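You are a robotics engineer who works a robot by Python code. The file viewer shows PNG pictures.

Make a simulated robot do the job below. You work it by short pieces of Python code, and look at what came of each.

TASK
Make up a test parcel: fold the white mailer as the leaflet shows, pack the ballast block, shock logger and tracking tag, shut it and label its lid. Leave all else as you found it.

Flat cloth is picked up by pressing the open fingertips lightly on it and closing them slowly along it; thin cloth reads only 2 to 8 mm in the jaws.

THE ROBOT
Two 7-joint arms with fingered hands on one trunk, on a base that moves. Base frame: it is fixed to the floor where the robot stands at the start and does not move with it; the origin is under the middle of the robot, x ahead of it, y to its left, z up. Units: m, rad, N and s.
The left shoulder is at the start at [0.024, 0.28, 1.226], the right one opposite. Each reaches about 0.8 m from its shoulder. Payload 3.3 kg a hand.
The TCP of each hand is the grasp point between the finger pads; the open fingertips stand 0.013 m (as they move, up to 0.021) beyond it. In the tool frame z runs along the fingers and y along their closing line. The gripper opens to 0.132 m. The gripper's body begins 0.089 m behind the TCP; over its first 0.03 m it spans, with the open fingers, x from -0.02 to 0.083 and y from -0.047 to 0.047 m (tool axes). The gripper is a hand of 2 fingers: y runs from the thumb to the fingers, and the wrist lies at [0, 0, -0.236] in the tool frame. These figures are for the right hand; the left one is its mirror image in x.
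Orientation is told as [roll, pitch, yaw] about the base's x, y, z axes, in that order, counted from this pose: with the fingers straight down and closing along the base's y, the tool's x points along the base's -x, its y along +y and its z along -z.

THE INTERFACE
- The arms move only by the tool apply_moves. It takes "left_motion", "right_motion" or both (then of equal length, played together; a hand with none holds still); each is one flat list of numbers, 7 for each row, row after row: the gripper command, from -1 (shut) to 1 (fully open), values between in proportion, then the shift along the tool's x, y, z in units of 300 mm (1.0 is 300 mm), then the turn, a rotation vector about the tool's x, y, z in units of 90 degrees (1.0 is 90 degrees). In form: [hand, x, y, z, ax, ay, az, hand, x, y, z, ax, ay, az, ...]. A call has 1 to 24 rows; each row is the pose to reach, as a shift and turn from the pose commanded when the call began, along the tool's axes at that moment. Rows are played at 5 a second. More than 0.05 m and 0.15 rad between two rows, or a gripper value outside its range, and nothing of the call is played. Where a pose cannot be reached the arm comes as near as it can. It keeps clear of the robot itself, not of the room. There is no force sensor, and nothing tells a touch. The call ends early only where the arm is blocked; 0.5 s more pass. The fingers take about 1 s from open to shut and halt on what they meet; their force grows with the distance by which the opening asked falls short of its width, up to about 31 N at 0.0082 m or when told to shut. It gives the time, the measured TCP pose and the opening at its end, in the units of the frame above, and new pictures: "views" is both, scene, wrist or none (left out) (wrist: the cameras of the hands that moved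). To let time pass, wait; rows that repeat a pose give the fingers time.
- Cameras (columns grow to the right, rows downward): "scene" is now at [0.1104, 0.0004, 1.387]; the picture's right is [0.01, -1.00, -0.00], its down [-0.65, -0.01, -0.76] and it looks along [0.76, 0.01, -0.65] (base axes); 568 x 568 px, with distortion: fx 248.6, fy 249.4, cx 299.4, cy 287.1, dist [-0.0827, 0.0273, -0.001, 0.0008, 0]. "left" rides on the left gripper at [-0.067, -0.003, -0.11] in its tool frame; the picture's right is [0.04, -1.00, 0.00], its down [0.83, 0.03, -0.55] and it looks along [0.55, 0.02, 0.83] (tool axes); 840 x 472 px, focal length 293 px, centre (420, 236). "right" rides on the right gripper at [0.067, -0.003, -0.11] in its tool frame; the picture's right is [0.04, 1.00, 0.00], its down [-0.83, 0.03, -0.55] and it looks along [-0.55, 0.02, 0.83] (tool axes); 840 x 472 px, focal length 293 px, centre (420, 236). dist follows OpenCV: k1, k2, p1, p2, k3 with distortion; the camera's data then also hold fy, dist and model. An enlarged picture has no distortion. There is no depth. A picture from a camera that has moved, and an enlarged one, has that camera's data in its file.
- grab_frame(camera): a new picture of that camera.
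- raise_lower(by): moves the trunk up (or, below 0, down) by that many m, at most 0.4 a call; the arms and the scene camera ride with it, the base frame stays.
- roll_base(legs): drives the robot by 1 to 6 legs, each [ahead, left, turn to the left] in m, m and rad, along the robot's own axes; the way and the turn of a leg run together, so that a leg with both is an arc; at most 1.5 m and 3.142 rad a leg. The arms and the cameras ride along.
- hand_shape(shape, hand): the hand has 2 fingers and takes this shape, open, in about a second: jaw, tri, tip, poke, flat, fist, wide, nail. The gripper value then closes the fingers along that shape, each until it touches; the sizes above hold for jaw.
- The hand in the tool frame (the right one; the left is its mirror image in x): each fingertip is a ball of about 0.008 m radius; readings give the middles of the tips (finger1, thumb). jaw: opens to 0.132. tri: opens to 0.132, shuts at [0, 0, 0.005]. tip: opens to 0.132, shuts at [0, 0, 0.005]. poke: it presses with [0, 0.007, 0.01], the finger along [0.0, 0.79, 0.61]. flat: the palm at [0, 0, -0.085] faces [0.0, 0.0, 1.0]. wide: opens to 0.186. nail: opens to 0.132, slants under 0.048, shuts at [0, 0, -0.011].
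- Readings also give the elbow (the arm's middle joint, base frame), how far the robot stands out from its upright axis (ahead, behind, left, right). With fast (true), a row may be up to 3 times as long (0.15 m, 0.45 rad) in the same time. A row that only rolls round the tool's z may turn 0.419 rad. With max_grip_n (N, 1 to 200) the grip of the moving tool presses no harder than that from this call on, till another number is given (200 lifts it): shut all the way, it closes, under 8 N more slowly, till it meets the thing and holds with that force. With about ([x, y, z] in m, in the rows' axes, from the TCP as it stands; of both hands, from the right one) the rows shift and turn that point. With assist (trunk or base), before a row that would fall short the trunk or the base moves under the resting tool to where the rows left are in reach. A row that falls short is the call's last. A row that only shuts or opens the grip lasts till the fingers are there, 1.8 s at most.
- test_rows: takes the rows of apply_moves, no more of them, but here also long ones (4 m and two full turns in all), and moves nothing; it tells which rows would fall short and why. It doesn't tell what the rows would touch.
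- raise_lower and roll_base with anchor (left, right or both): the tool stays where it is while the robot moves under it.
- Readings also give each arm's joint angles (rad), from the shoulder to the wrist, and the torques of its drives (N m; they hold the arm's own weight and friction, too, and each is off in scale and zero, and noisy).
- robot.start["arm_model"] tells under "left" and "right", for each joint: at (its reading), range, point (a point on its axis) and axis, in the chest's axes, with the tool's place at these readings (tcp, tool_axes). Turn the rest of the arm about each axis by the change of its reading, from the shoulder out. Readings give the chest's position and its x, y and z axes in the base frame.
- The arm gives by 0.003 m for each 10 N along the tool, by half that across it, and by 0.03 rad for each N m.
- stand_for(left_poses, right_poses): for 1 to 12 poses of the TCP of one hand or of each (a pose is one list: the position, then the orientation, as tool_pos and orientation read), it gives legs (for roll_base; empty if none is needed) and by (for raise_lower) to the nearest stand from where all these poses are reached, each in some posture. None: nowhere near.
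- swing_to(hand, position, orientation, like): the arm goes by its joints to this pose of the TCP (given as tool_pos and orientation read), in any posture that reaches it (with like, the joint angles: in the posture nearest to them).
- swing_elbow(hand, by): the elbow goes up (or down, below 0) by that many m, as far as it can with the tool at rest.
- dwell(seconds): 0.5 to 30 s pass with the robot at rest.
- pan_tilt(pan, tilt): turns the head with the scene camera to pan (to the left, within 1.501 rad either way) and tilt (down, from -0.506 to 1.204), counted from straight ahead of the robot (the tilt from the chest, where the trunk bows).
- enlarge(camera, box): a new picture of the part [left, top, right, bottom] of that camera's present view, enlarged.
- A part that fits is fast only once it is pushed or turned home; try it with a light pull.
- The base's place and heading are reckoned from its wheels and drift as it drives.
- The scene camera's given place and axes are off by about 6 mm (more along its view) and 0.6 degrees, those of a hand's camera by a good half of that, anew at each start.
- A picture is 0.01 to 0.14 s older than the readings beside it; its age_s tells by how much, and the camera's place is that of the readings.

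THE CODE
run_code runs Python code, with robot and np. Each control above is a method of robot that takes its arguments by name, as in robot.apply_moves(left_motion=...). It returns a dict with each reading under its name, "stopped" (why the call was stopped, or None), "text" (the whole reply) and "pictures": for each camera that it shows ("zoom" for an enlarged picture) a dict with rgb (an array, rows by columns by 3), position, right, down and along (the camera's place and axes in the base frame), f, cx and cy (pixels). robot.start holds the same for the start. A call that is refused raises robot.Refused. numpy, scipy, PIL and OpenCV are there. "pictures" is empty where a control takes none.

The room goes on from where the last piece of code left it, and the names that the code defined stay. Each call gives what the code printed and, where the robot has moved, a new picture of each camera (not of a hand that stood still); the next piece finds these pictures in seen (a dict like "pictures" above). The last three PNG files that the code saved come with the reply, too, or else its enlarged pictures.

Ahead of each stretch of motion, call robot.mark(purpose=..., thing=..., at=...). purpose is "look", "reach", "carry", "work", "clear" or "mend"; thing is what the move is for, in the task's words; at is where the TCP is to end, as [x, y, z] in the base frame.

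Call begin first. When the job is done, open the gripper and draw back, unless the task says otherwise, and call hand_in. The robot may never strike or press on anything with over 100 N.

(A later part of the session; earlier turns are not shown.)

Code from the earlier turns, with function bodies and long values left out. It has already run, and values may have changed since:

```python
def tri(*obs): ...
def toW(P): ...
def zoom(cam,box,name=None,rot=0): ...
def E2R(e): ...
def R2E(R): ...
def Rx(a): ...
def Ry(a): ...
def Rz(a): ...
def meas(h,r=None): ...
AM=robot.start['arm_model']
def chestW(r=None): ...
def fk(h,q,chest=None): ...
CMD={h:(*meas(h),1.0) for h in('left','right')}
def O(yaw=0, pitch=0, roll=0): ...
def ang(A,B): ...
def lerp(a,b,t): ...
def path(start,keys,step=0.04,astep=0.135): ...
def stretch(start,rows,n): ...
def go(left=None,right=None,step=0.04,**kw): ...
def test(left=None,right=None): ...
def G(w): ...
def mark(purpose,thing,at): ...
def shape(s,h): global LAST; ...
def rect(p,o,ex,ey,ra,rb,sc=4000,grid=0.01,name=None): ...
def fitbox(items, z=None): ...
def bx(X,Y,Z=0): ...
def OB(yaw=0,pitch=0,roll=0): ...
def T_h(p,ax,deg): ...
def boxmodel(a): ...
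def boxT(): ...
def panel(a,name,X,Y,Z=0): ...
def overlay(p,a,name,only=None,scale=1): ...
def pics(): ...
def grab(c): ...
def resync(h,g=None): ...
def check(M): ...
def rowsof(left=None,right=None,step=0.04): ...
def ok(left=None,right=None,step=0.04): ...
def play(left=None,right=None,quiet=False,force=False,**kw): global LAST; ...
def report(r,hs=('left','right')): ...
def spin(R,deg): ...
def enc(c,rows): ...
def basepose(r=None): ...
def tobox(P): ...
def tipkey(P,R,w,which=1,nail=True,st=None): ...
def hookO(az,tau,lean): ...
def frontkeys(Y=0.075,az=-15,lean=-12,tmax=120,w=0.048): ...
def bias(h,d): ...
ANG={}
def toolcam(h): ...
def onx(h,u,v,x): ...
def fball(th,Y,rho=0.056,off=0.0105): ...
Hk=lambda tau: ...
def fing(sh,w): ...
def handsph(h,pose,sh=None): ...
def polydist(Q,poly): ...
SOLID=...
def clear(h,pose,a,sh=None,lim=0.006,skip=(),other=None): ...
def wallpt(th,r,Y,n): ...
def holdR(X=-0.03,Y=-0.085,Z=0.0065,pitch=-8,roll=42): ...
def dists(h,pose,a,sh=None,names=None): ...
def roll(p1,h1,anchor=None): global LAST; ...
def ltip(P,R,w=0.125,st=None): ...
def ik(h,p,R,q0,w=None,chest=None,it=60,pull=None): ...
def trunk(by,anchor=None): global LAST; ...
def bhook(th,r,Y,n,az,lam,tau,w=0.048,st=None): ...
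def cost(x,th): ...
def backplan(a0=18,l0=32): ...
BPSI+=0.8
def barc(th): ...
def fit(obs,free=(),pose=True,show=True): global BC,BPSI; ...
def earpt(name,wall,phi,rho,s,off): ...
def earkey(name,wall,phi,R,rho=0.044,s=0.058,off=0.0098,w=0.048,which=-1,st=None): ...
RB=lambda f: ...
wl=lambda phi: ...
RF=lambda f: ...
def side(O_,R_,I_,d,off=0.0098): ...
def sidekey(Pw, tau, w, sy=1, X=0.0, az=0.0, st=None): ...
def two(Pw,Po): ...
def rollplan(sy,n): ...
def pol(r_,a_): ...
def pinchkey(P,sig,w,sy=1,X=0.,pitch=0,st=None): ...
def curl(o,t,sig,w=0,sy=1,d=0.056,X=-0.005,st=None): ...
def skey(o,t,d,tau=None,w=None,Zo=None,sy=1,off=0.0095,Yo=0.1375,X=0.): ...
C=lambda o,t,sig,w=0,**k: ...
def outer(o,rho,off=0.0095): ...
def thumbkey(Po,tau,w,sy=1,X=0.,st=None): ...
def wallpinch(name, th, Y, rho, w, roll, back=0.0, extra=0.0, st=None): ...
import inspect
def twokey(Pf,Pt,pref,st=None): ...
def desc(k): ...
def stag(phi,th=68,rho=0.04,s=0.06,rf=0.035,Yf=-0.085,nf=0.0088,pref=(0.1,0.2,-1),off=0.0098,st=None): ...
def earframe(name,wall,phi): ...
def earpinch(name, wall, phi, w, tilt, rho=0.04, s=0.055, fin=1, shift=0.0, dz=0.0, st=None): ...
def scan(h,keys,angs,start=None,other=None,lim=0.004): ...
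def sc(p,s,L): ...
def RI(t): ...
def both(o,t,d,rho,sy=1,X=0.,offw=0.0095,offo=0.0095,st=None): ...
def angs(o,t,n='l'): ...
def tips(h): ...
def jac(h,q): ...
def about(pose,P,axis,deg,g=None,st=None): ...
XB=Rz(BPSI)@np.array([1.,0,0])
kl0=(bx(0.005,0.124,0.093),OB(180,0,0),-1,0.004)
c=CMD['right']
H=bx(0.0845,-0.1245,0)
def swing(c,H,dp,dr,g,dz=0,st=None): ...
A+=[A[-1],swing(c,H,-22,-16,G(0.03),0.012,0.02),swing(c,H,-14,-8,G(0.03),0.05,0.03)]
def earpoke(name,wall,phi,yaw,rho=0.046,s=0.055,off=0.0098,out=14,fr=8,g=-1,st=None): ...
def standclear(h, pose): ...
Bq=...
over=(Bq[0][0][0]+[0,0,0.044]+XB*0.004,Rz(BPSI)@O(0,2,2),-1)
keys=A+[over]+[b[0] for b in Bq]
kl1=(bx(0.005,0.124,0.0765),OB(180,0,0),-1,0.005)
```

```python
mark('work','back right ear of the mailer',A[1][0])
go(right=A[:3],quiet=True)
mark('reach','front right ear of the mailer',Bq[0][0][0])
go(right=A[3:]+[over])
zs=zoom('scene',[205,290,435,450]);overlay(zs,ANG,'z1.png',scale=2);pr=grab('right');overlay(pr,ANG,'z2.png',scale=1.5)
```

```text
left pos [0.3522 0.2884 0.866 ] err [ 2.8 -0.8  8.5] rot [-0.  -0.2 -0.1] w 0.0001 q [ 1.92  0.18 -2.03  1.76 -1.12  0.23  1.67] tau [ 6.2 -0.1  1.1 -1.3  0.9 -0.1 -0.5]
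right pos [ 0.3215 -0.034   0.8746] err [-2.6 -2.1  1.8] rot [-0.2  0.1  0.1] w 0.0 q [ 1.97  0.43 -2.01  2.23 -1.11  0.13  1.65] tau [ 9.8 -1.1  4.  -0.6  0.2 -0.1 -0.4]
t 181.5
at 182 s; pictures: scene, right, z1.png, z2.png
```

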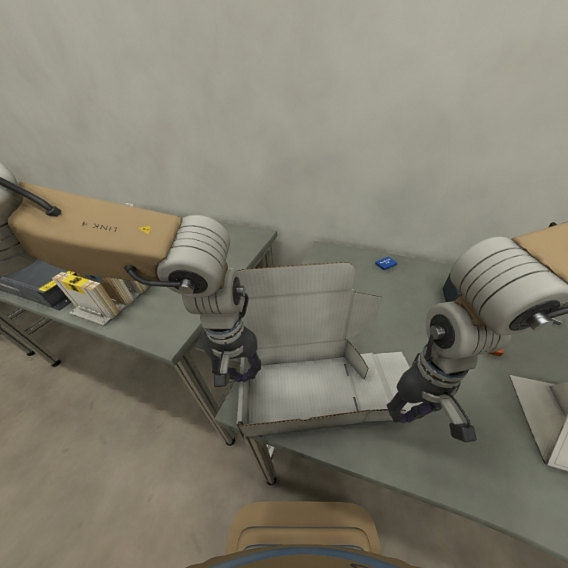

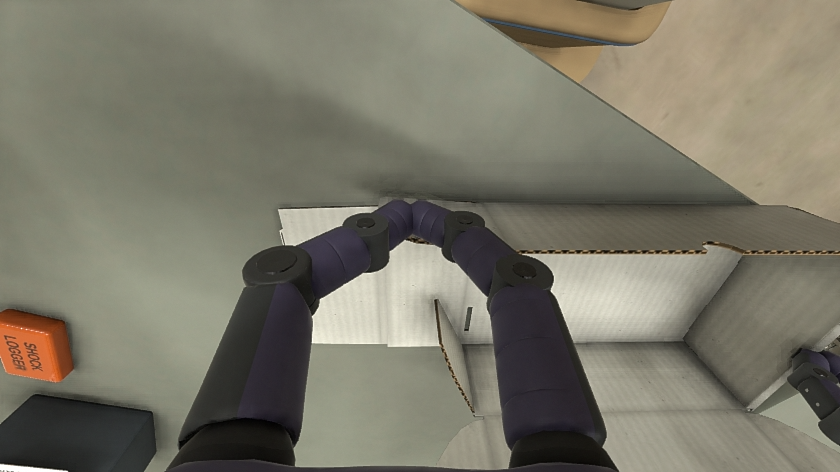

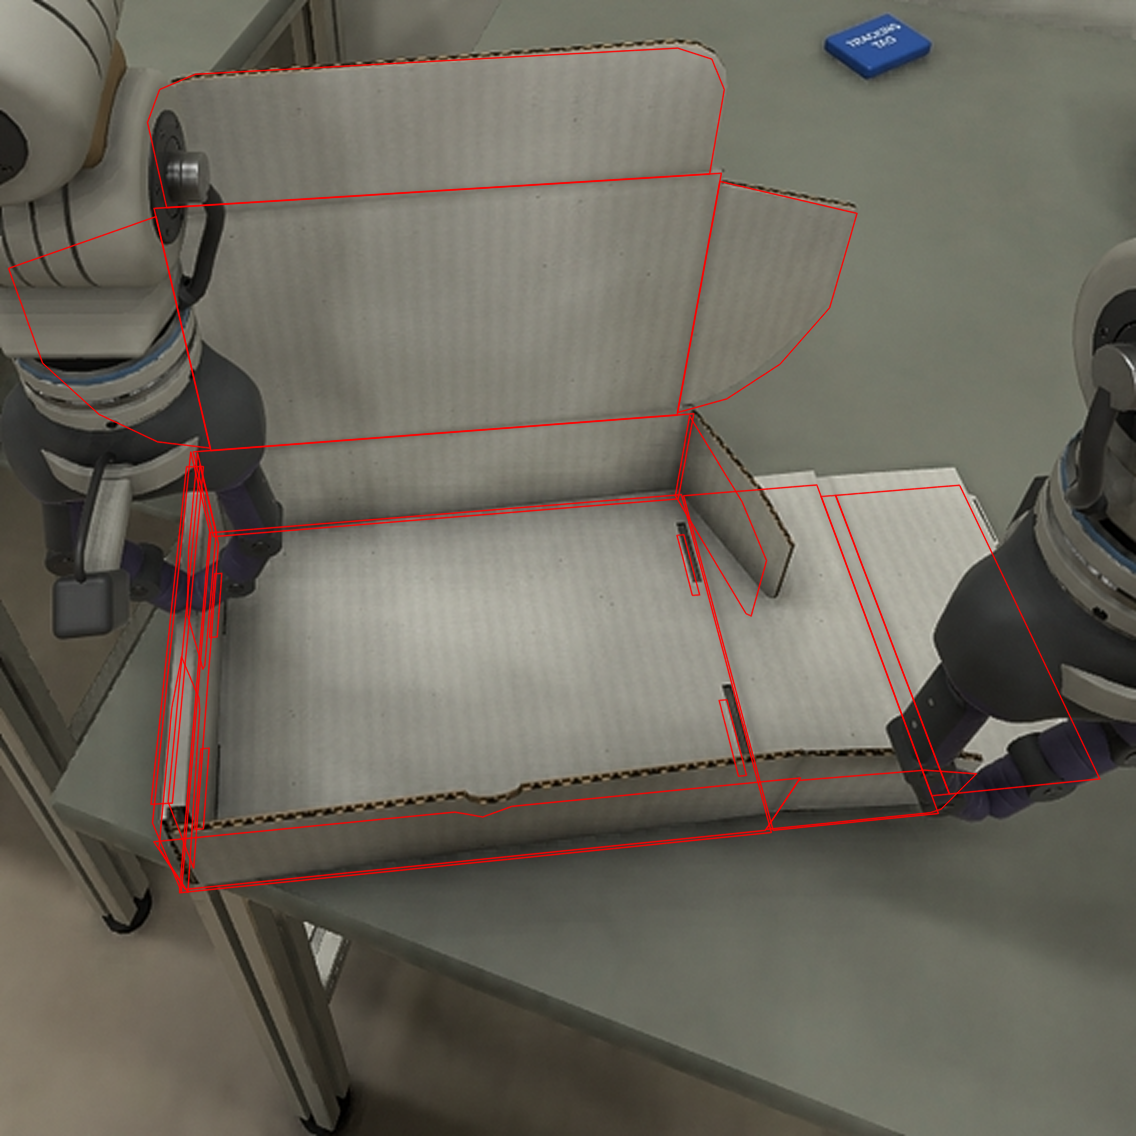

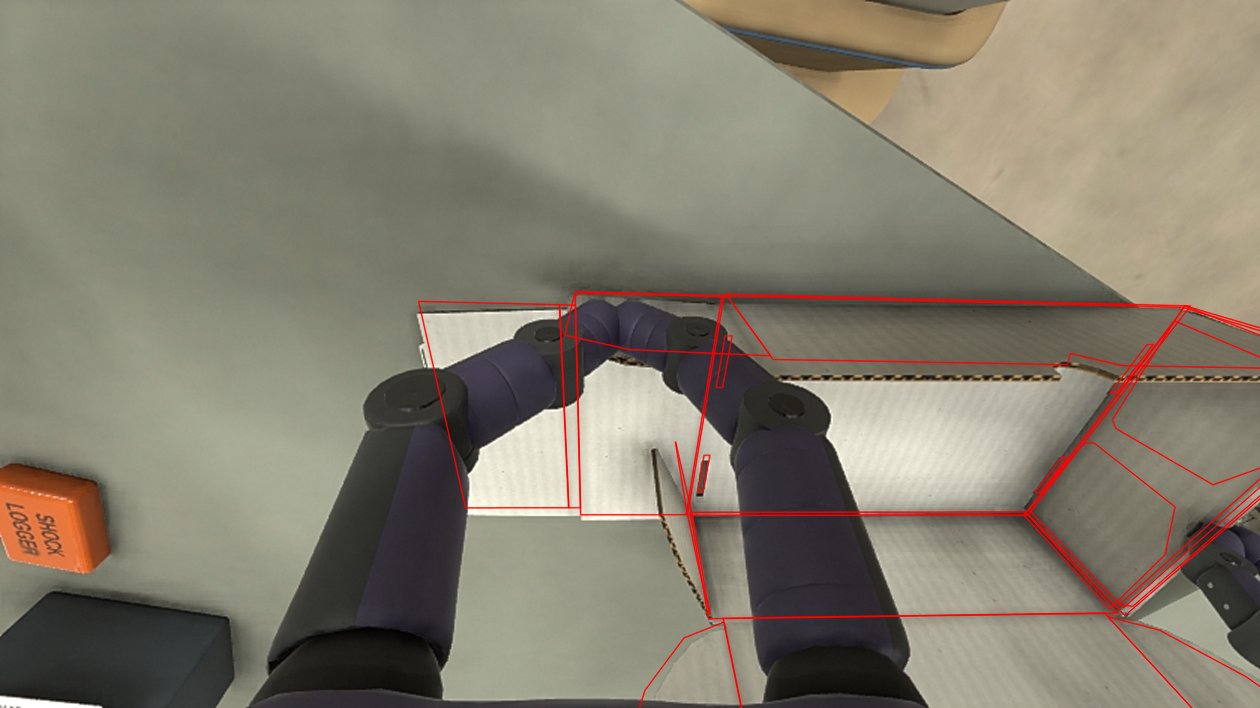

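```python
obs=sc(zs,2,[(955,468,'Ir',.0764,-.279),(726,685,'base',-.0265,-.1203),(682,523,'base',.0604,-.1203),(698,581,'base',.0265,-.1203),(160,826,'Ol',-.0837,.2015,-.0015),(980,758,'eFr',-.138,-.2017),(776,597,'eBr',.088,-.2017,-.0015),(792,545,'eBr',.138,-.2017,-.0015),(692,407,'B',.156,-.1245)])
obs+=sc(pr,1.5,[(417,313,'Ir',-.0764,-.279),(701,494,'base',.0604,-.1203),(654,450,'eBr',.088,-.2017,-.0015),(581,519,'Or',.0837,-.2015),(1027,511,'base',.083,.119)])
fit(obs,free=('F','eBr','B'))
Bq=[earpoke('eFr',89,p,y,off=o,out=ou,fr=fr,st=0.03) for p,y,o,ou,fr in((-5,5,.016,0,6),(15,20,.0098,3,6),(40,42,.0098,6,5),(65,64,.0098,8,2),(90,86,.0098,10,-2),(112,106,.0098,10,-6),(134,124,.0098,10,-8))]
keys=[b[0] for b in Bq]
scan('right',keys,[dict(ANG)]+[dict(b[1],_end=1) for b in Bq[1:]])
mark('work','front right ear of the mailer',keys[-1][0])
go(right=keys)
zs=zoom('scene',[205,290,435,450]);overlay(zs,Bq[-1][1],'z1.png',scale=2)
```

```text
BC [0.3778 0.1674] yaw 17.05 {'F': 83.1, 'eBr': 66.1, 'B': 89.8} res [0.1 0.8 1.  1.1 0.6 1.  1.  1.3 0.7 0.6 0.8 1.9 1.4 0.7] 
cam [[-0.4  0.1  0.3  1.7  5.   0.5]
 [ 0.4 -0.1 -1.1 -1.4 -0.4 -0.7]]
0 2 box [-0.106 -0.178  0.049] z [ 0.03  0.1  -0.99] yaw 5 w 0.0 []
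1 2 box [-0.081 -0.181  0.05 ] z [ 0.04  0.11 -0.99] yaw 20 w 0.0 [{'eFr': 'td-1o'}]
2 3 box [-0.058 -0.174  0.05 ] z [ 0.04  0.13 -0.99] yaw 42 w 0.0 [{'eFr': 'ttip-0o'}]
3 3 box [-0.04  -0.157  0.05 ] z [ 0.04  0.14 -0.99] yaw 64 w 0.0 [{'eFr': 'ftip+0o'}]
4 3 box [-0.031 -0.135  0.05 ] z [ 0.05  0.17 -0.98] yaw 86 w 0.0 [{'eFr': 'ftip-0o'}]
5 3 box [-0.031 -0.114  0.05 ] z [ 0.05  0.2  -0.98] yaw 105 w 0.0 [{'eFr': 'ftip-1o'}]
6 3 box [-0.039 -0.094  0.05 ] z [-0.    0.22 -0.98] yaw 123 w 0.0 [{'eFr': 'fm-2o'}]
left pos [0.3526 0.2886 0.8641] err [ 3.3 -0.6  6.6] rot [ 0.  -0.2 -0.1] w 0.0001 q [ 1.92  0.18 -2.03  1.77 -1.12  0.23  1.67] tau [ 5.5  0.2  0.6 -1.4  0.7 -0.  -0.4]
right pos [0.3669 0.0655 0.8301] err [-1.4 -0.2 -1.1] rot [-0.6 -0.1  0.3] w 0.0 q [ 1.89  0.24 -2.17  1.87 -0.78  0.14 -0.67] tau [11.2  0.   4.8 -0.5  0.8 -0.1 -0.4]
t 185.8
at 186 s; pictures: scene, right, z1.png
```

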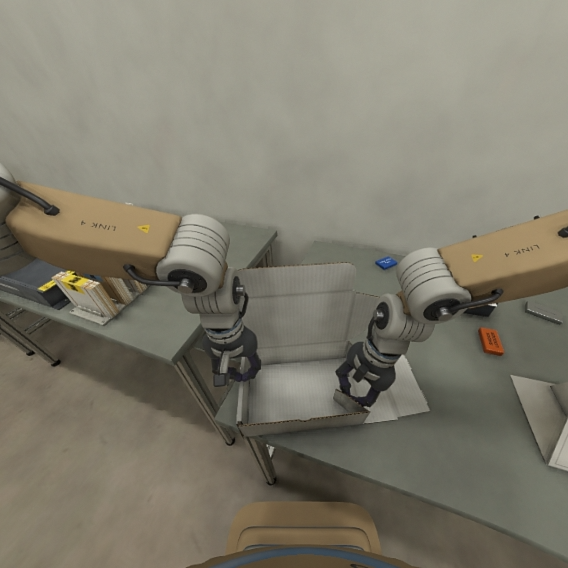

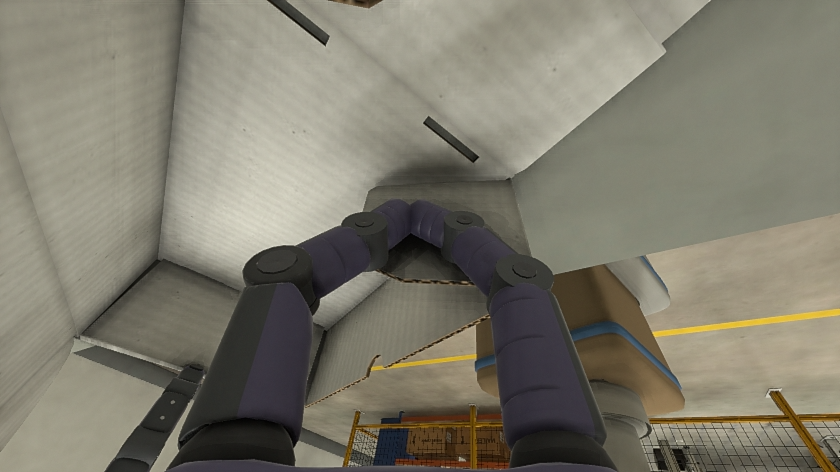

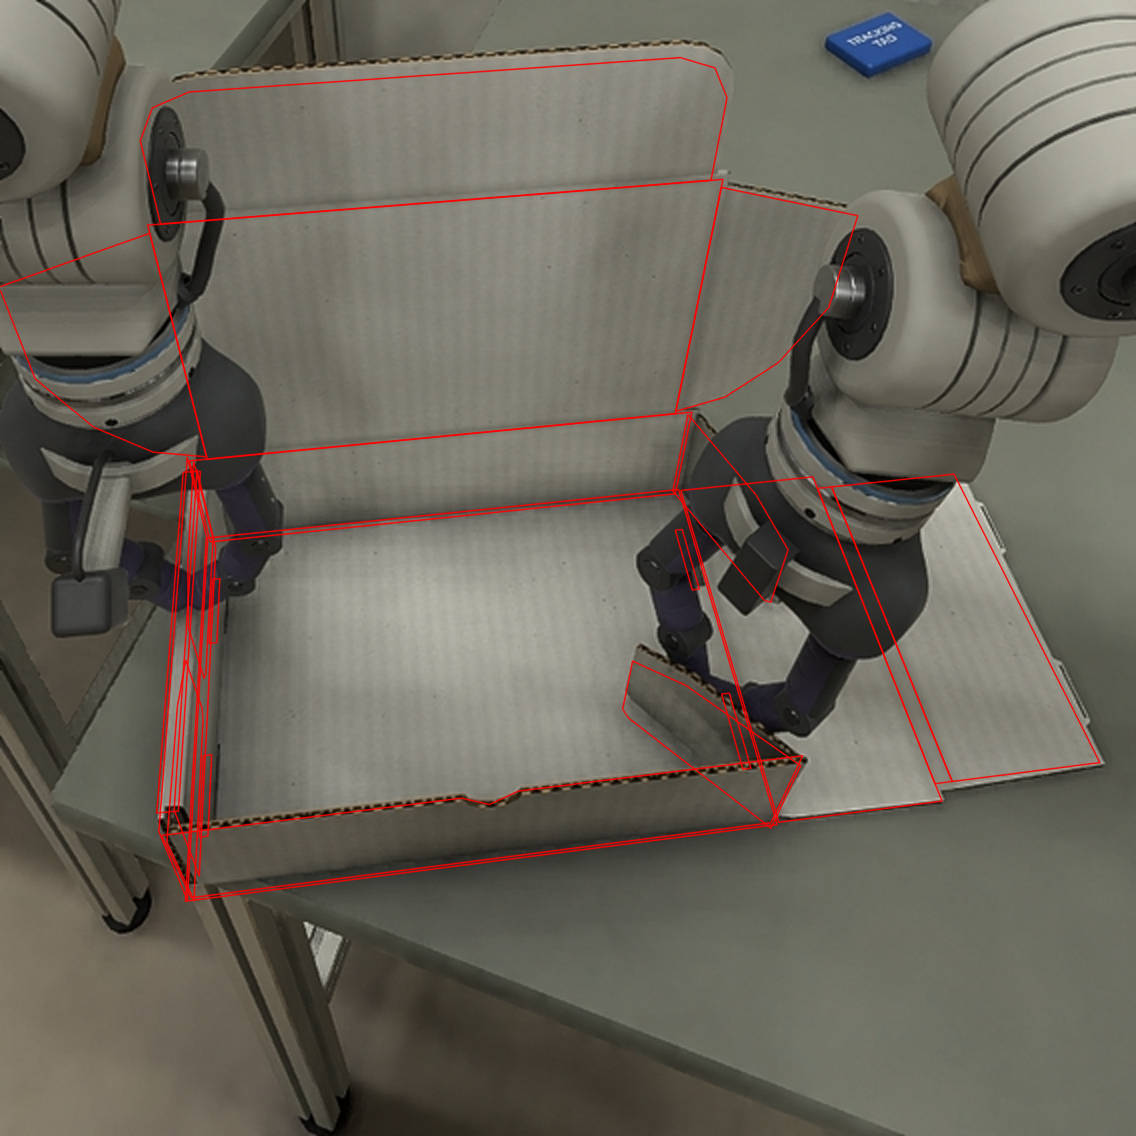

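```python
obs=sc(zs,2,[(1104,765,'Ir',-.0764,-.279),(958,478,'Ir',.0764,-.279),(942,802,'Or',-.0837,-.2015),(160,824,'Ol',-.0837,.2015,-.0015),(195,885,'base',-.0845,.129,-.003),(806,759,'F',-.156,-.1245,-.0015),(697,411,'B',.156,-.1245),(638,646,'eFr',-.138,-.2017,-.0015)])
pr=grab('right')
obs+=[(pr,426,119,'base',-.0265,-.1203),(pr,477,160,'base',-.0604,-.1203),(pr,326,42,'base',.0265,-.1203),(pr,666,50,'Or',-.0837,-.2015),(pr,159,259,'base',.083,.119)]
ANG.update(eFr=130,F=89)
fit(obs,free=('F','eFr','B'))
print(tips('left'),[ (h,chestW()[0]+chestW()[1]@np.array(AM[h]['point'][1])) for h in('left','right')])
def zdir(a,tau):
    a,t=np.radians([a,tau]);return np.array([np.cos(a)*np.sin(t),np.sin(a)*np.sin(t),-np.cos(t)])
def diag(Pb,a,tau,gam,w,back=0.,st=None):
    z=zdir(a,tau);g=np.radians(gam);y=-np.array([0,np.sin(g),np.cos(g)]);y=y-(y@z)*z;y/=np.linalg.norm(y);R=Rz(BPSI)@np.c_[np.cross(y,z),y,z]
    k=(bx(*Pb)-R[:,2]*(0.004+back),R,G(w));return k if st is None else k+(st,)
def ppt(o,rho,X): return (X,-0.1275-rho*np.cos(np.radians(o)),-0.0015+rho*np.sin(np.radians(o)))
for a,tau in((30,62),(45,62),(60,60)):
  for o in(16,40,60,75):
    k=diag(ppt(o,0.135,-0.058),a,tau,o,0.03 if o==16 else 0);wr=k[0]-0.236*k[1][:,2]
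    print(a,tau,o,'wrist',wr.round(3),round(np.linalg.norm(wr-(chestW()[0]+chestW()[1]@np.array(AM['right']['point'][1]))),3),standclear('right',k),clear('right',k,dict(ANG,Or=o,eFr=110,eBr=110)))
```

```text
BC [0.3819 0.1709] yaw 16.48 {'F': 88.9, 'eFr': 131.6, 'B': 89.4} res [1.  1.2 0.7 1.9 3.5 1.  0.  2.2 0.5 0.1 0.6 0.7 0.9] 
cam [[-0.9  1.9  4.   4.2 -0.7  4.7]
 [ 0.9 -1.9 -2.  -5.2 -0.2 -2.7]]
[array([0.0056, 0.1154, 0.0776]), array([0.0051, 0.1262, 0.0799])] [('left', array([-0.0182,  0.3799,  1.1706])), ('right', array([ 0.0773, -0.1724,  1.1706]))]
30 62 16 wrist [ 0.253 -0.246  0.929] 0.308 ('wrist', np.float64(0.093)) {}
30 62 40 wrist [ 0.246 -0.221  0.979] 0.26 ('wrist', np.float64(0.136)) {'Ir': 'ttip-3i'}
30 62 60 wrist [ 0.236 -0.186  1.009] 0.227 ('wrist', np.float64(0.178)) {'Ir': 'ttip-3i'}
30 62 75 wrist [ 0.226 -0.155  1.023] 0.211 ('wrist', np.float64(0.211)) {'Ir': 'ftip-3o'}
45 62 16 wrist [ 0.298 -0.278  0.929] 0.344 ('wrist', np.float64(0.048)) {}
45 62 40 wrist [ 0.291 -0.253  0.979] 0.298 ('wrist', np.float64(0.09)) {'Ir': 'ttip-3i'}
45 62 60 wrist [ 0.28  -0.219  1.009] 0.264 ('wrist', np.float64(0.13)) {'Ir': 'ftip-3o'}
45 62 75 wrist [ 0.271 -0.188  1.023] 0.244 ('wrist', np.float64(0.161)) {'Ir': 'ttip-4i'}
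60 60 16 wrist [ 0.351 -0.294  0.937] 0.38 ('wrist', np.float64(0.005)) {}
60 60 40 wrist [ 0.343 -0.269  0.986] 0.338 ('wrist', np.float64(0.047)) {'Ir': 'ttip-3i'}
60 60 60 wrist [ 0.333 -0.235  1.016] 0.305 ('wrist', np.float64(0.087)) {'Ir': 'ttip-3i'}
60 60 75 wrist [ 0.324 -0.203  1.03 ] 0.285 ('wrist', np.float64(0.117)) {'Ir': 'td-5i'}
at 186 s; pictures: none, as the robot has not moved
```

```python
XB=Rz(BPSI)@np.array([1.,0,0]);YB=Rz(BPSI)@np.array([0,1.,0])
c=CMD['right']
kin=diag((-0.058,-0.255,0.037),38,62,8,0.042)
hz=Rz(BPSI)@np.array([np.cos(np.radians(38)),np.sin(np.radians(38)),0])
kpre=(kin[0]-0.055*hz+[0,0,0.004],kin[1],kin[2])
r1=(c[0]-YB*0.022+XB*0.005+[0,0,0.02],c[1],-1);r2=(c[0]-YB*0.06+[0,0,0.048],lerp(c,kpre,0.12)[1],G(0.01))
r3=(bx(-0.09,-0.265,0.088),lerp(c,kpre,0.7)[1],G(0.035))
ANG.update(eFr=70,eBr=66)
RK=[r1,r2,r3,kpre]
scan('right',RK,[dict(ANG,eFr=110,_end=1),ANG,ANG,ANG]);Rrows=path(c,RK);print([standclear('right',k)[1] for k in Rrows])
L0=CMD['left'];piv=bx(0,0.129,-0.003);ml=meas('left')
def tilt(deg):
    k=about((ml[0],L0[1],-1),piv,XB,-deg);return (k[0]+(L0[0]-ml[0])+YB*0.0015*deg/7,k[1],-1)
Lrows=[L0]*(len(Rrows)-5)+[tilt(d) for d in(1.5,3,4.5,6,7)]
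print(len(Rrows),check({'left':Lrows,'right':Rrows}),ok(right=RK+[kin]))
```

```text
0 1 box [-0.038 -0.119  0.07 ] z [-0.01  0.22 -0.98] yaw 123 w 0.0 [{'eFr': 'ttip-0o'}]
1 2 box [-0.043 -0.157  0.098] z [ 0.1   0.26 -0.96] yaw 124 w 0.01 []
2 5 box [-0.09  -0.265  0.088] z [ 0.54  0.46 -0.7 ] yaw 131 w 0.035 []
3 3 box [-0.104 -0.291  0.043] z [ 0.7   0.54 -0.47] yaw 142 w 0.042 []
[np.float64(0.289), np.float64(0.267), np.float64(0.246), np.float64(0.215), np.float64(0.187), np.float64(0.157), np.float64(0.127), np.float64(0.099), np.float64(0.082), np.float64(0.066), np.float64(0.049)]
11 True True
at 186 s; pictures: scene
```

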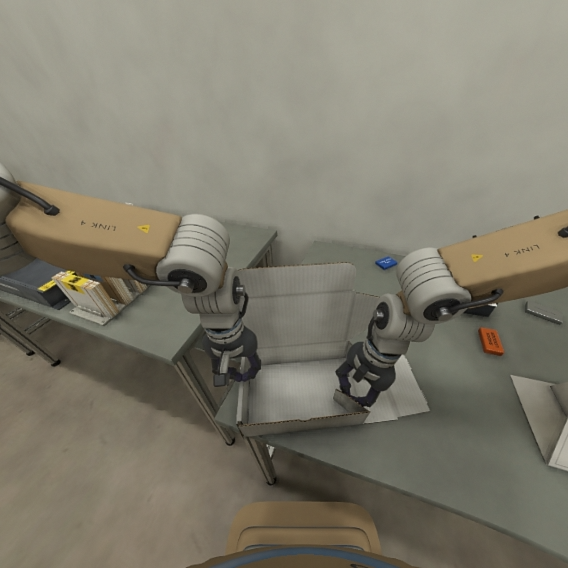

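```python
kin=diag((-0.058,-0.255,0.037),33,62,8,0.042)
hz=Rz(BPSI)@np.array([np.cos(np.radians(33)),np.sin(np.radians(33)),0])
kpre=(kin[0]-0.05*hz+[0,0,0.004],kin[1],kin[2]);r3=(bx(-0.09,-0.265,0.088),lerp(c,kpre,0.7)[1],G(0.035))
Rrows=path(c,[r1,r2,r3,kpre]);print([float(standclear('right',k)[1]) for k in Rrows])
Lrows=[L0]*(len(Rrows)-5)+[tilt(d) for d in(1.5,3,4.5,6,7)]
mark('reach','right side panel of the mailer',kpre[0])
r=play(Lrows,Rrows);print(toW(r['right_elbow']),tips('left'),tips('right'))
zs=zoom('scene',[205,290,435,450],'z1.png');pr=grab('right')
```

```text
[0.289, 0.267, 0.246, 0.217, 0.187, 0.157, 0.128, 0.101, 0.087, 0.073, 0.059]
left pos [0.3498 0.2971 0.865 ] err [ 3.8 -3.7  7.2] rot [-0.1 -0.3 -0. ] w 0.0001 q [ 1.91  0.35 -2.02  1.88 -1.03  0.16  1.62] tau [ 5.8 -0.3 -0.3 -1.2 -0.7  0.5 -0.4]
right pos [ 0.3645 -0.1317  0.8249] err [ 0.7 -1.   1. ] rot [-0.6  0.1  0.2] w 0.0407 q [ 1.14  1.49 -2.35  2.22  0.54 -0.04 -2.44] tau [ 2.2  3.1  2.4  3.   1.2  0.3 -0.4]
t 188.5  
[ 0.1575 -0.4533  1.1305] [array([0.0052, 0.1237, 0.0793]), array([0.0048, 0.1346, 0.0802])] [array([-0.1084, -0.2935,  0.0156]), array([-0.0892, -0.2725,  0.0664])]
at 189 s; pictures: scene, right, left, z1.png
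```

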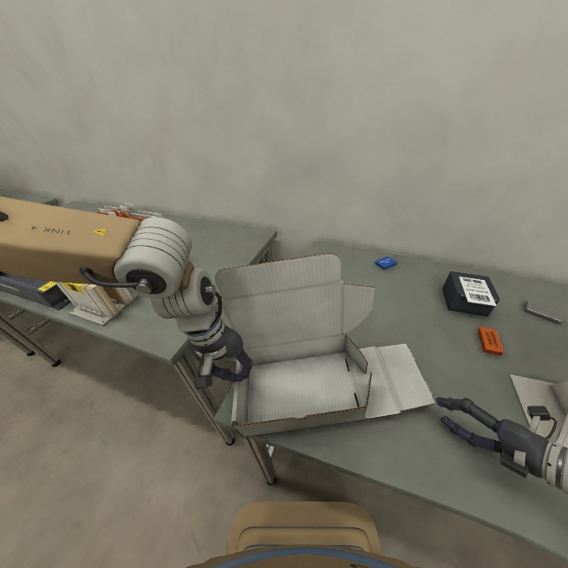

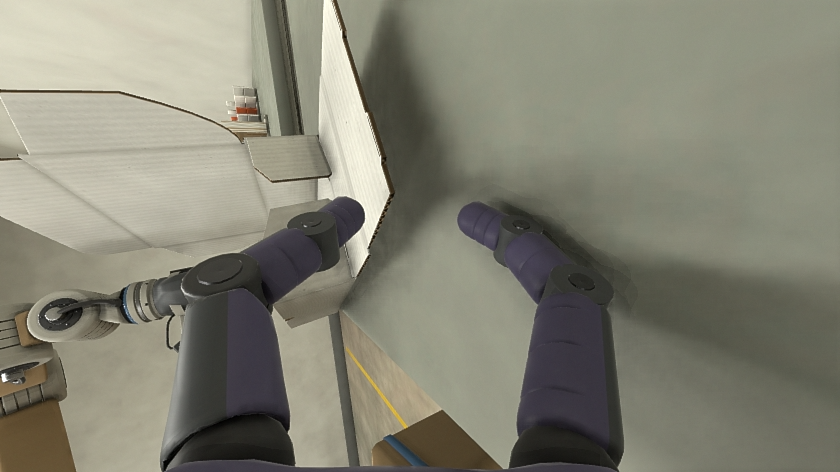

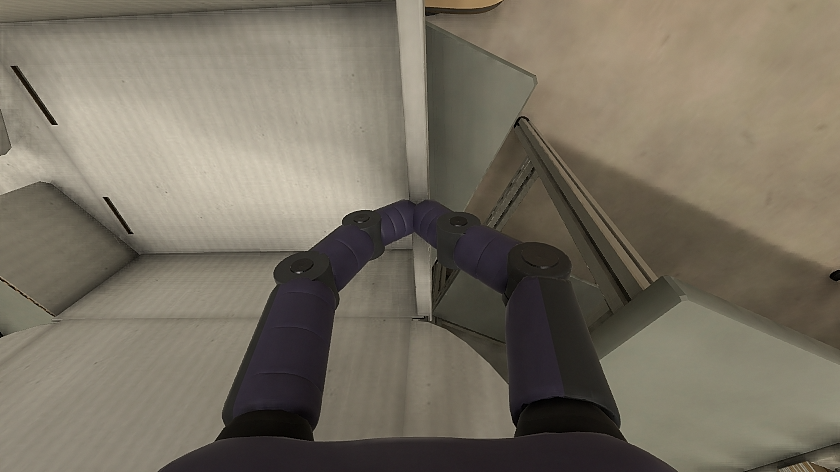

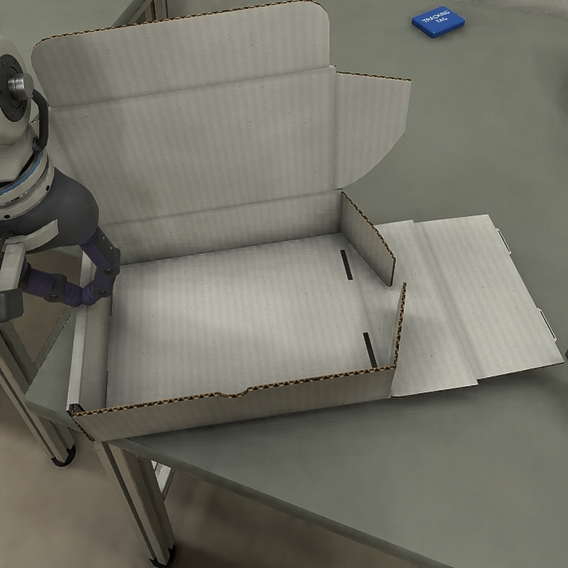

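```python
print([AM['right']['range'][i] for i in range(7)])
o1=zoom('right',[330,130,450,260],'z2.png')
z3=zoom('scene',[400,370,460,420],'z3.png')
```

```text
[[-1.15192, 2.96706], [-0.40143, 2.56563], [-2.56563, 2.56563], [0.03491, 2.51327], [-1.46608, 1.46608], [-2.00713, 2.00713], [-3.00197, 3.00197]]
at 189 s; pictures: z2.png, z3.png
```

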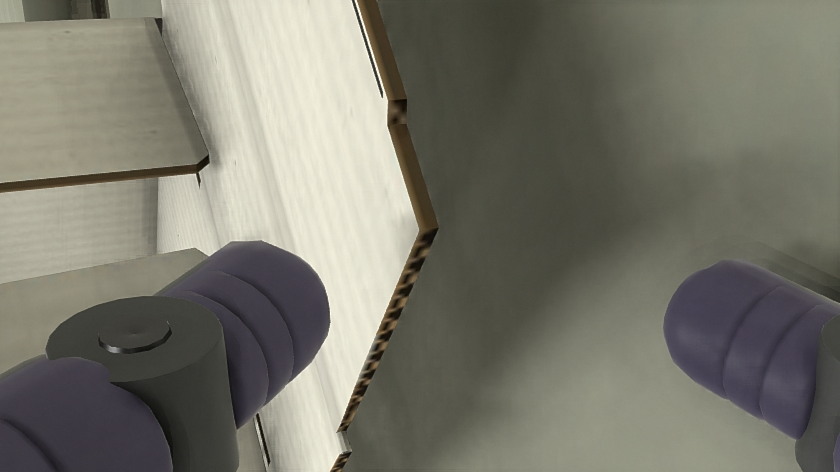

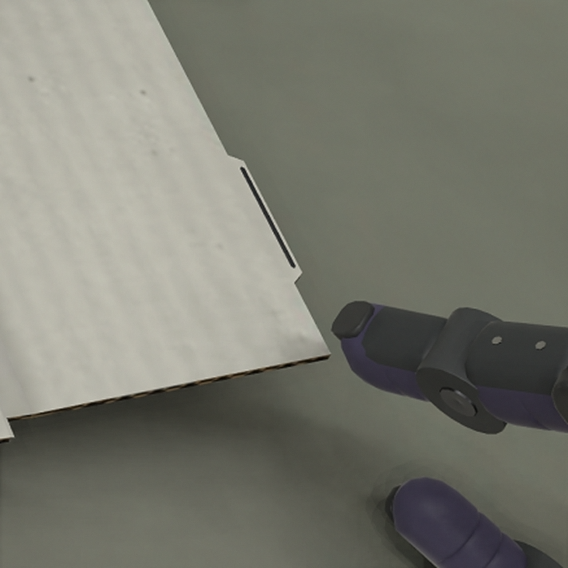

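```python
X,e=tri((o1,418,233),(z3,329,354));print(tobox(X),e)
X2,e=tri((o1,337,431),(z3,8,417));print(tobox(X2),e)
kin=diag((-0.054,-0.254,0.046),33,62,8,0.04)
raise_=[diag(ppt(o,0.135,-0.054),a,tau,o,0) for o,a,tau in((20,34,62),(35,45,62),(50,55,61),(65,62,60),(78,66,58))]
for k in raise_: print(*desc(k),standclear('right',k))
for n in(1,3,4,5): print(n,ok(right=[kin]+raise_[:n]))
def lhook(Y,Z,lean,w=0.012,X=0.,pitch=0,st=None):
    R=OB(90,pitch,-lean);k=(bx(X,Y,Z)-0.005*R[:,2],R,G(w));return k if st is None else k+(st,)
LH=[(bx(0.005,0.12,0.11),OB(175,0,-5),G(0.012)),lhook(-0.10,0.135,18),lhook(-0.18,0.12,22),lhook(-0.18,0.05,20),lhook(-0.12,0.04,12),lhook(-0.119,0.001,10)]
print(ok(left=LH))
for k,ph in zip(LH[3:],(66,112,118)): print(clear('left',k,dict(ANG,eFr=ph,eBr=ph,Or=15),other=raise_[0]))
```

```text
[-0.0826 -0.2765  0.048 ] [0.0005, 0.0005]
[-0.0843 -0.2015  0.0393] [0.001, 0.001]
box [-0.057 -0.256  0.047] z [ 0.73  0.49 -0.47] yaw 157 w 0.0 ('wrist', np.float64(0.086))
box [-0.056 -0.241  0.078] z [ 0.62  0.62 -0.47] yaw 178 w 0.0 ('wrist', np.float64(0.078))
box [-0.056 -0.217  0.104] z [ 0.5   0.72 -0.48] yaw -169 w 0.0 ('wrist', np.float64(0.078))
box [-0.056 -0.188  0.123] z [ 0.41  0.76 -0.5 ] yaw -160 w 0.0 ('wrist', np.float64(0.088))
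box [-0.055 -0.159  0.133] z [ 0.34  0.77 -0.53] yaw -155 w 0.0 ('wrist', np.float64(0.109))
1 True
3 True
4 True
5 True
TEST 21 rows: ["left hand would fall short: row 14, 15, 16, 17, 18, 19, 20, 21 (row 14: the arm would meet the robot's body; short by 0.009 m and 0.0 rad; no clear posture reaches the last pose from here; it does with the base 0.0 m ahead and -0.1 to the left; it does with the tool turned by [-0.262, 0.017, 0.035] rad about the base axes; with assist the robot looks for a place from which the rows are in reach)"]
False
{}
{'eFr': 'fm+2o', 'eBr': 'tm+2o'}
{'base': 'ftip-7i', 'eFr': 'fp-5o', 'eBr': 'tp-5o', 'Or': 'ttip+0i', 'table': 'ftip-4'}
at 189 s; pictures: scene
```

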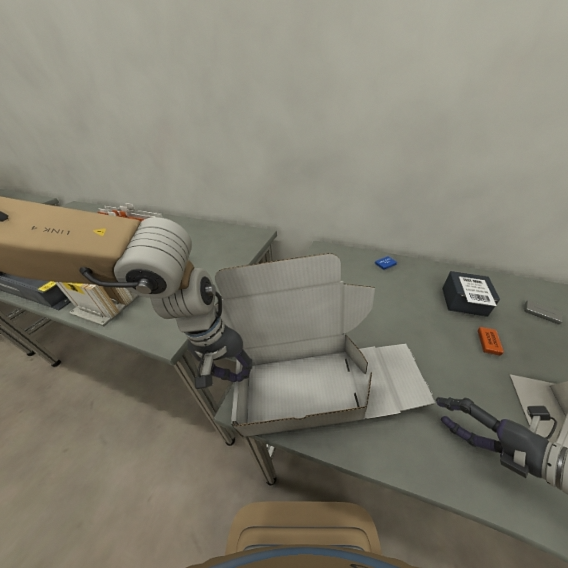

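```python
for Y0,l0,l1,p in((-0.175,36,12,0),(-0.175,36,20,0),(-0.175,42,20,0),(-0.175,36,20,6),(-0.175,42,28,0)):
    LH=[(bx(0.005,0.12,0.11),OB(175,0,-5),G(0.012)),lhook(-0.10,0.135,l0-4,pitch=p),lhook(Y0,0.125,l0,pitch=p),lhook(Y0,0.06,l0,pitch=p),lhook(-0.125,0.045,l1+6,pitch=p),lhook(-0.119,0.001,l1,pitch=p)]
    print(Y0,l0,l1,p,ok(left=LH))
```

```text
TEST 22 rows: ["left hand would fall short: row 19, 20, 21, 22 (row 19: the arm would meet the robot's body; short by 0.007 m and 0.052 rad; no clear posture reaches the last pose from here; it does with the base 0.0 m ahead and -0.1 to the left; it does with the tool turned by [-0.262, 0.017, 0.035] rad about the base axes; with assist the robot looks for a place from which the rows are in reach)"]
-0.175 36 12 0 False
TEST 21 rows: ["left hand would fall short: row 21 (row 21: the arm would meet the robot's body; short by 0.015 m and 0.035 rad; the last pose is in reach with the trunk moved by -0.05 m; with assist the robot looks for a place from which the rows are in reach)"]
-0.175 36 20 0 False
TEST 22 rows: ["left hand would fall short: row 22 (row 22: the arm would meet the robot's body; short by 0.014 m and 0.035 rad; the last pose is in reach with the trunk moved by -0.05 m; with assist the robot looks for a place from which the rows are in reach)"]
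-0.175 42 20 0 False
TEST 21 rows: ["left hand would fall short: row 20, 21 (row 20: the arm would meet the robot's body; short by 0.004 m and 0.017 rad; the last pose is in reach with the trunk moved by -0.1 m; with assist the robot looks for a place from which the rows are in reach)"]
-0.175 36 20 6 False
-0.175 42 28 0 True
at 189 s; pictures: scene
```

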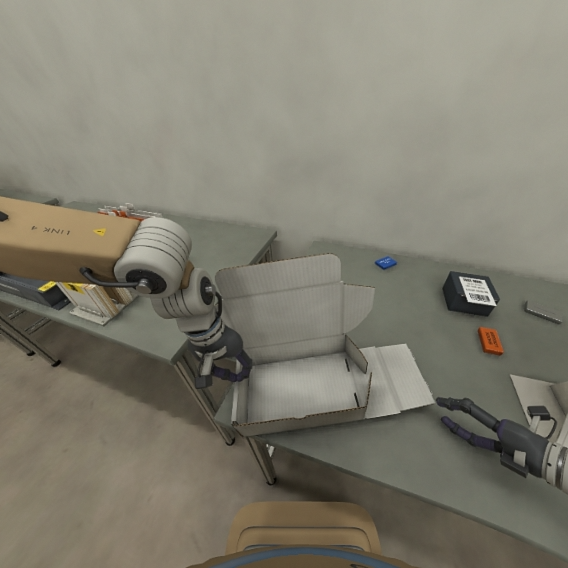

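```python
kin=diag((-0.058,-0.254,0.044),34,68,7,0.036,st=0.02);kp=diag((-0.058,-0.254,0.044),34,68,7,0)
print(clear('right',kin,dict(ANG,Or=20),lim=0.008),standclear('right',kin))
mark('reach','right side panel of the mailer',kp[0])
go(right=[kin,kp,kp],max_grip_n=6)
print(tips('right'))
ml=meas('left');kl=(bx(0.0,0.125,0.125),OB(160,0,-10),G(0.008),0.02)
mark('clear','ridge of the left side wall',kl[0])
go(left=[(ml[0]+[0,0,0.008],CMD['left'][1],-1,0.008),kl])
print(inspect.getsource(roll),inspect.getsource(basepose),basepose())
zs=zoom('scene',[205,290,455,450],'z1.png')
```

```text
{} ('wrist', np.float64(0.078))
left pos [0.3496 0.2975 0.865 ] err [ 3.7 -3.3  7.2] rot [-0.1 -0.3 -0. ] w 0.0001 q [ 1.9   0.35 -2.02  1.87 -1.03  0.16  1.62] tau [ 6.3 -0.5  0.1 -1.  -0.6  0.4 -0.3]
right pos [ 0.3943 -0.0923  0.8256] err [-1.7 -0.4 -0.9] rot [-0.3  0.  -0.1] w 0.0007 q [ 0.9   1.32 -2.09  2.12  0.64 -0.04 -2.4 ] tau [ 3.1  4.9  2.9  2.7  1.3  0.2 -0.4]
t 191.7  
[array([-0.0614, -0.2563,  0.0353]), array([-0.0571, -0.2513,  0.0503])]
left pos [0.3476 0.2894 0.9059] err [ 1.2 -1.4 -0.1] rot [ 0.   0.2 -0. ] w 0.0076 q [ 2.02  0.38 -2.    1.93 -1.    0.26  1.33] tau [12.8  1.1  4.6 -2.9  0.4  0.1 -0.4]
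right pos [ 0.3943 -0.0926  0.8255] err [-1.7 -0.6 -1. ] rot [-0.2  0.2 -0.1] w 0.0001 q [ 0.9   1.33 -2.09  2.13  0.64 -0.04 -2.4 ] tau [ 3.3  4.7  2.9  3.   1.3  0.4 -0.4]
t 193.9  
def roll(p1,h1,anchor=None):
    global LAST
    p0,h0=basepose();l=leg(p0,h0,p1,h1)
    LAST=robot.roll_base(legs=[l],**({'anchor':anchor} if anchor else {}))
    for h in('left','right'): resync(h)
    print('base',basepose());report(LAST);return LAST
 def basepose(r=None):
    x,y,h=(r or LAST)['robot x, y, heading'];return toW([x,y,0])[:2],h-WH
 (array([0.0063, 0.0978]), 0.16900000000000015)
at 194 s; pictures: scene, right, left, z1.png
```

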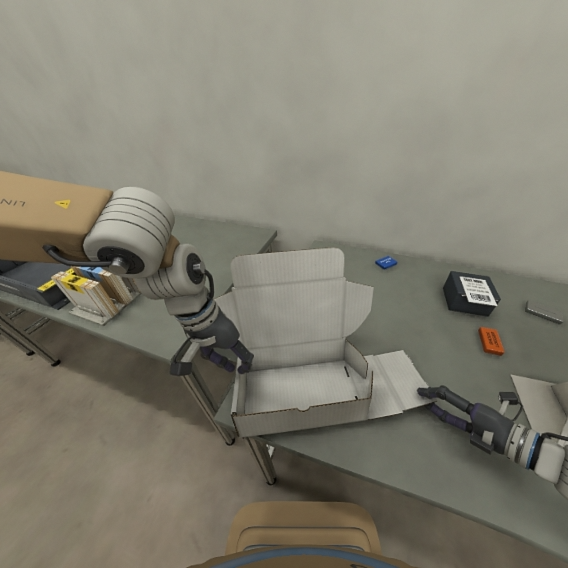

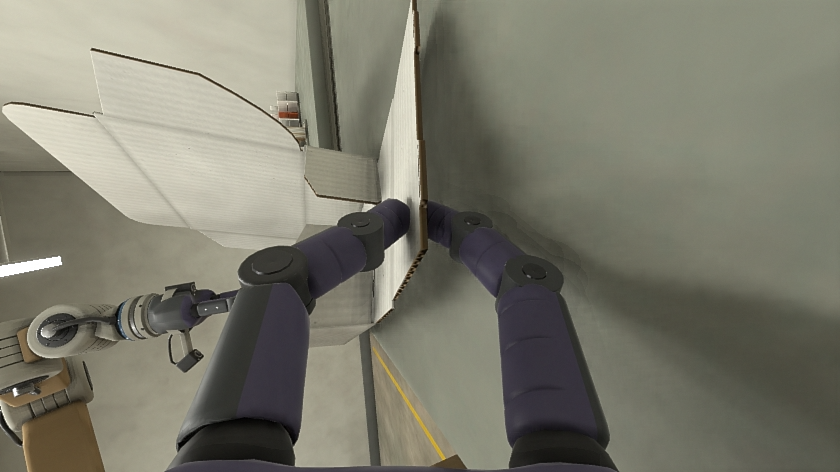

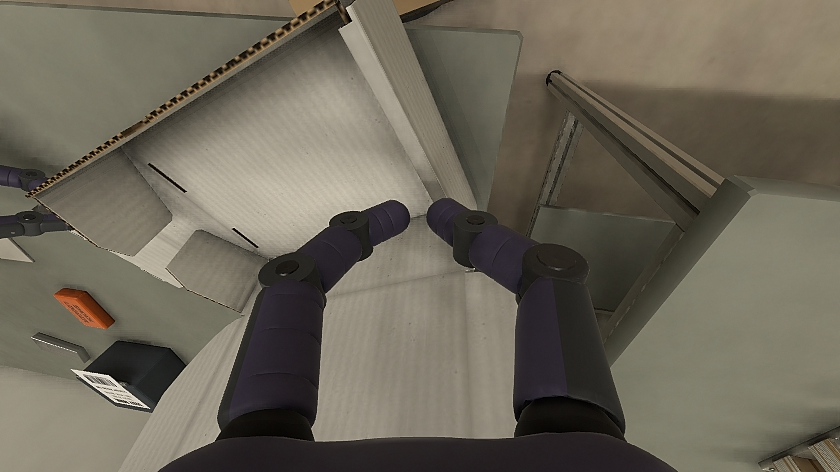

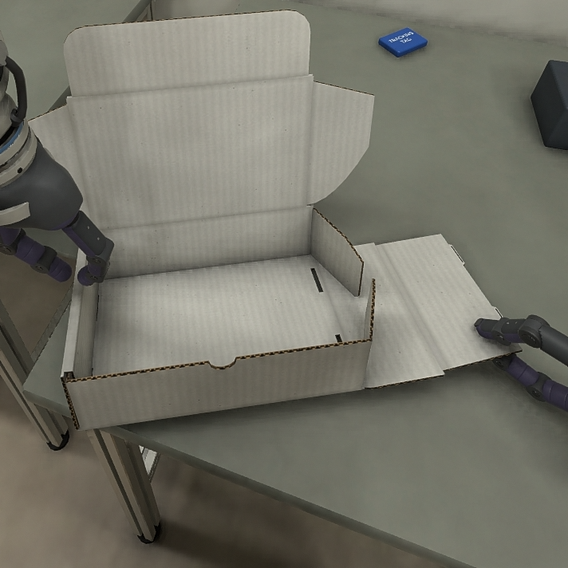

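```python
mark('reach','right ears of the mailer',bx(0,-0.12,0.01))
r=roll(np.array([0.0,-0.022]),0.169,anchor='right');print(r['text'][:200]);print(tips('right'),tips('left'))
zs=zoom('scene',[130,270,400,450],'z1.png')
```

```text
base (array([-0.0068, -0.0248]), 0.17000000000000015)
left pos [0.3418 0.1686 0.9057] err [0. 0. 0.] rot [0. 0. 0.] w 0.0076 q [ 2.02  0.38 -2.    1.93 -1.    0.25  1.34] tau [12.4  0.2  4.9 -3.2  0.3  0.1 -0.3]
right pos [ 0.3951 -0.0934  0.8244] err [0. 0. 0.] rot [0. 0. 0.] w 0.0001 q [ 0.87  0.96 -2.01  2.15  0.7  -0.42 -2.5 ] tau [ 6.   3.   3.3  3.5  1.   0.6 -0.3]
t 197.1  
time: 197.1
left_tool_pos: [1.4113, 0.6734, 0.9057]
left_orientation: [0.164, 0.056, 1.975]
left_width: 0.0076
left_shape: jaw
left_fingertips: [[-0.0004, 0.0122, 0.0047], [0.0007, -0.0118, 0.0042]]
l
[array([-0.0609, -0.2565,  0.0335]), array([-0.0566, -0.2526,  0.0491])] [array([-0.0436, -0.0028,  0.122 ]), array([-0.0344,  0.0191,  0.1187])]
at 197 s; pictures: scene, left, z1.png
```

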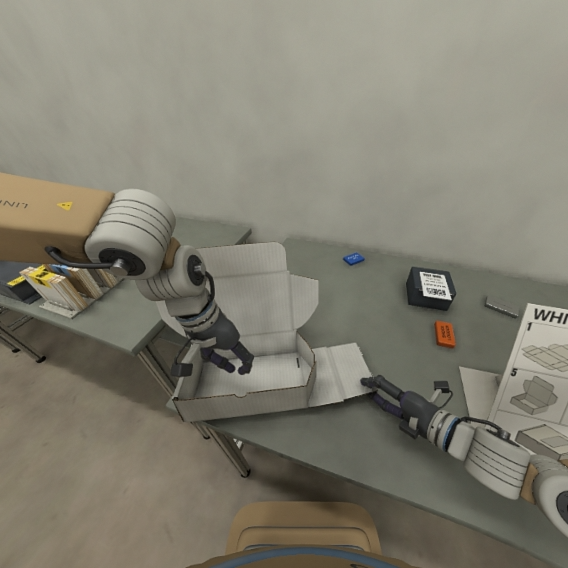

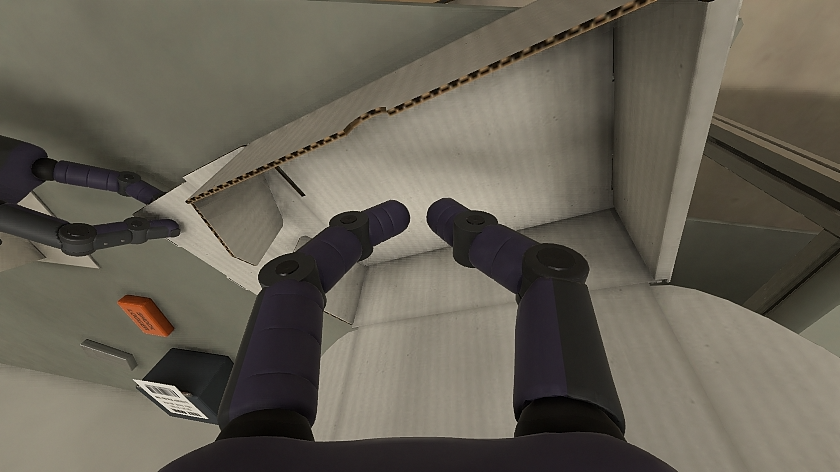

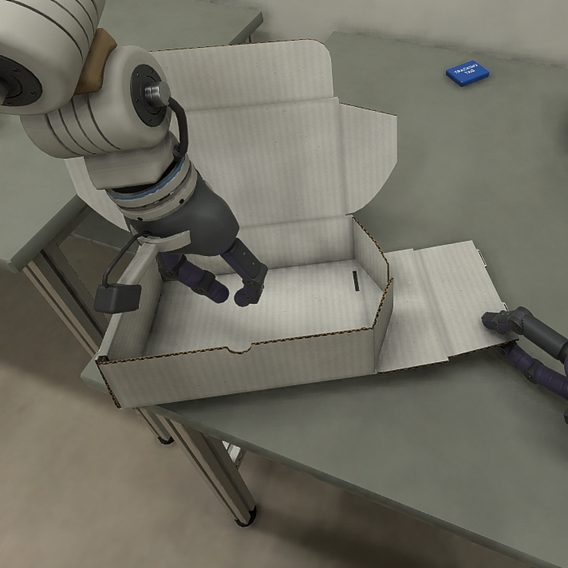

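```python
boxmodel0=boxmodel
def boxmodel(a):
    M=boxmodel0(a)
    if not a.get('tilt',0) and not a.get('tiltx',0): return M
    Tt=T_h((0,0.129,-0.003),(-1,0,0),a.get('tiltx',0))@T_h((.086,0,-0.003),(0,1,0),a.get('tilt',0))
    return {k:(Tt@T,p) for k,(T,p) in M.items()}
ANG.update(tilt=9,eFr=68,eBr=64,Or=4,F=88,B=88)
pl=grab('left');overlay(zs,ANG,'z1.png',scale=2);overlay(pl,ANG,'z2.png',scale=1.5)
```

```text
at 197 s; pictures: z1.png, z2.png
```

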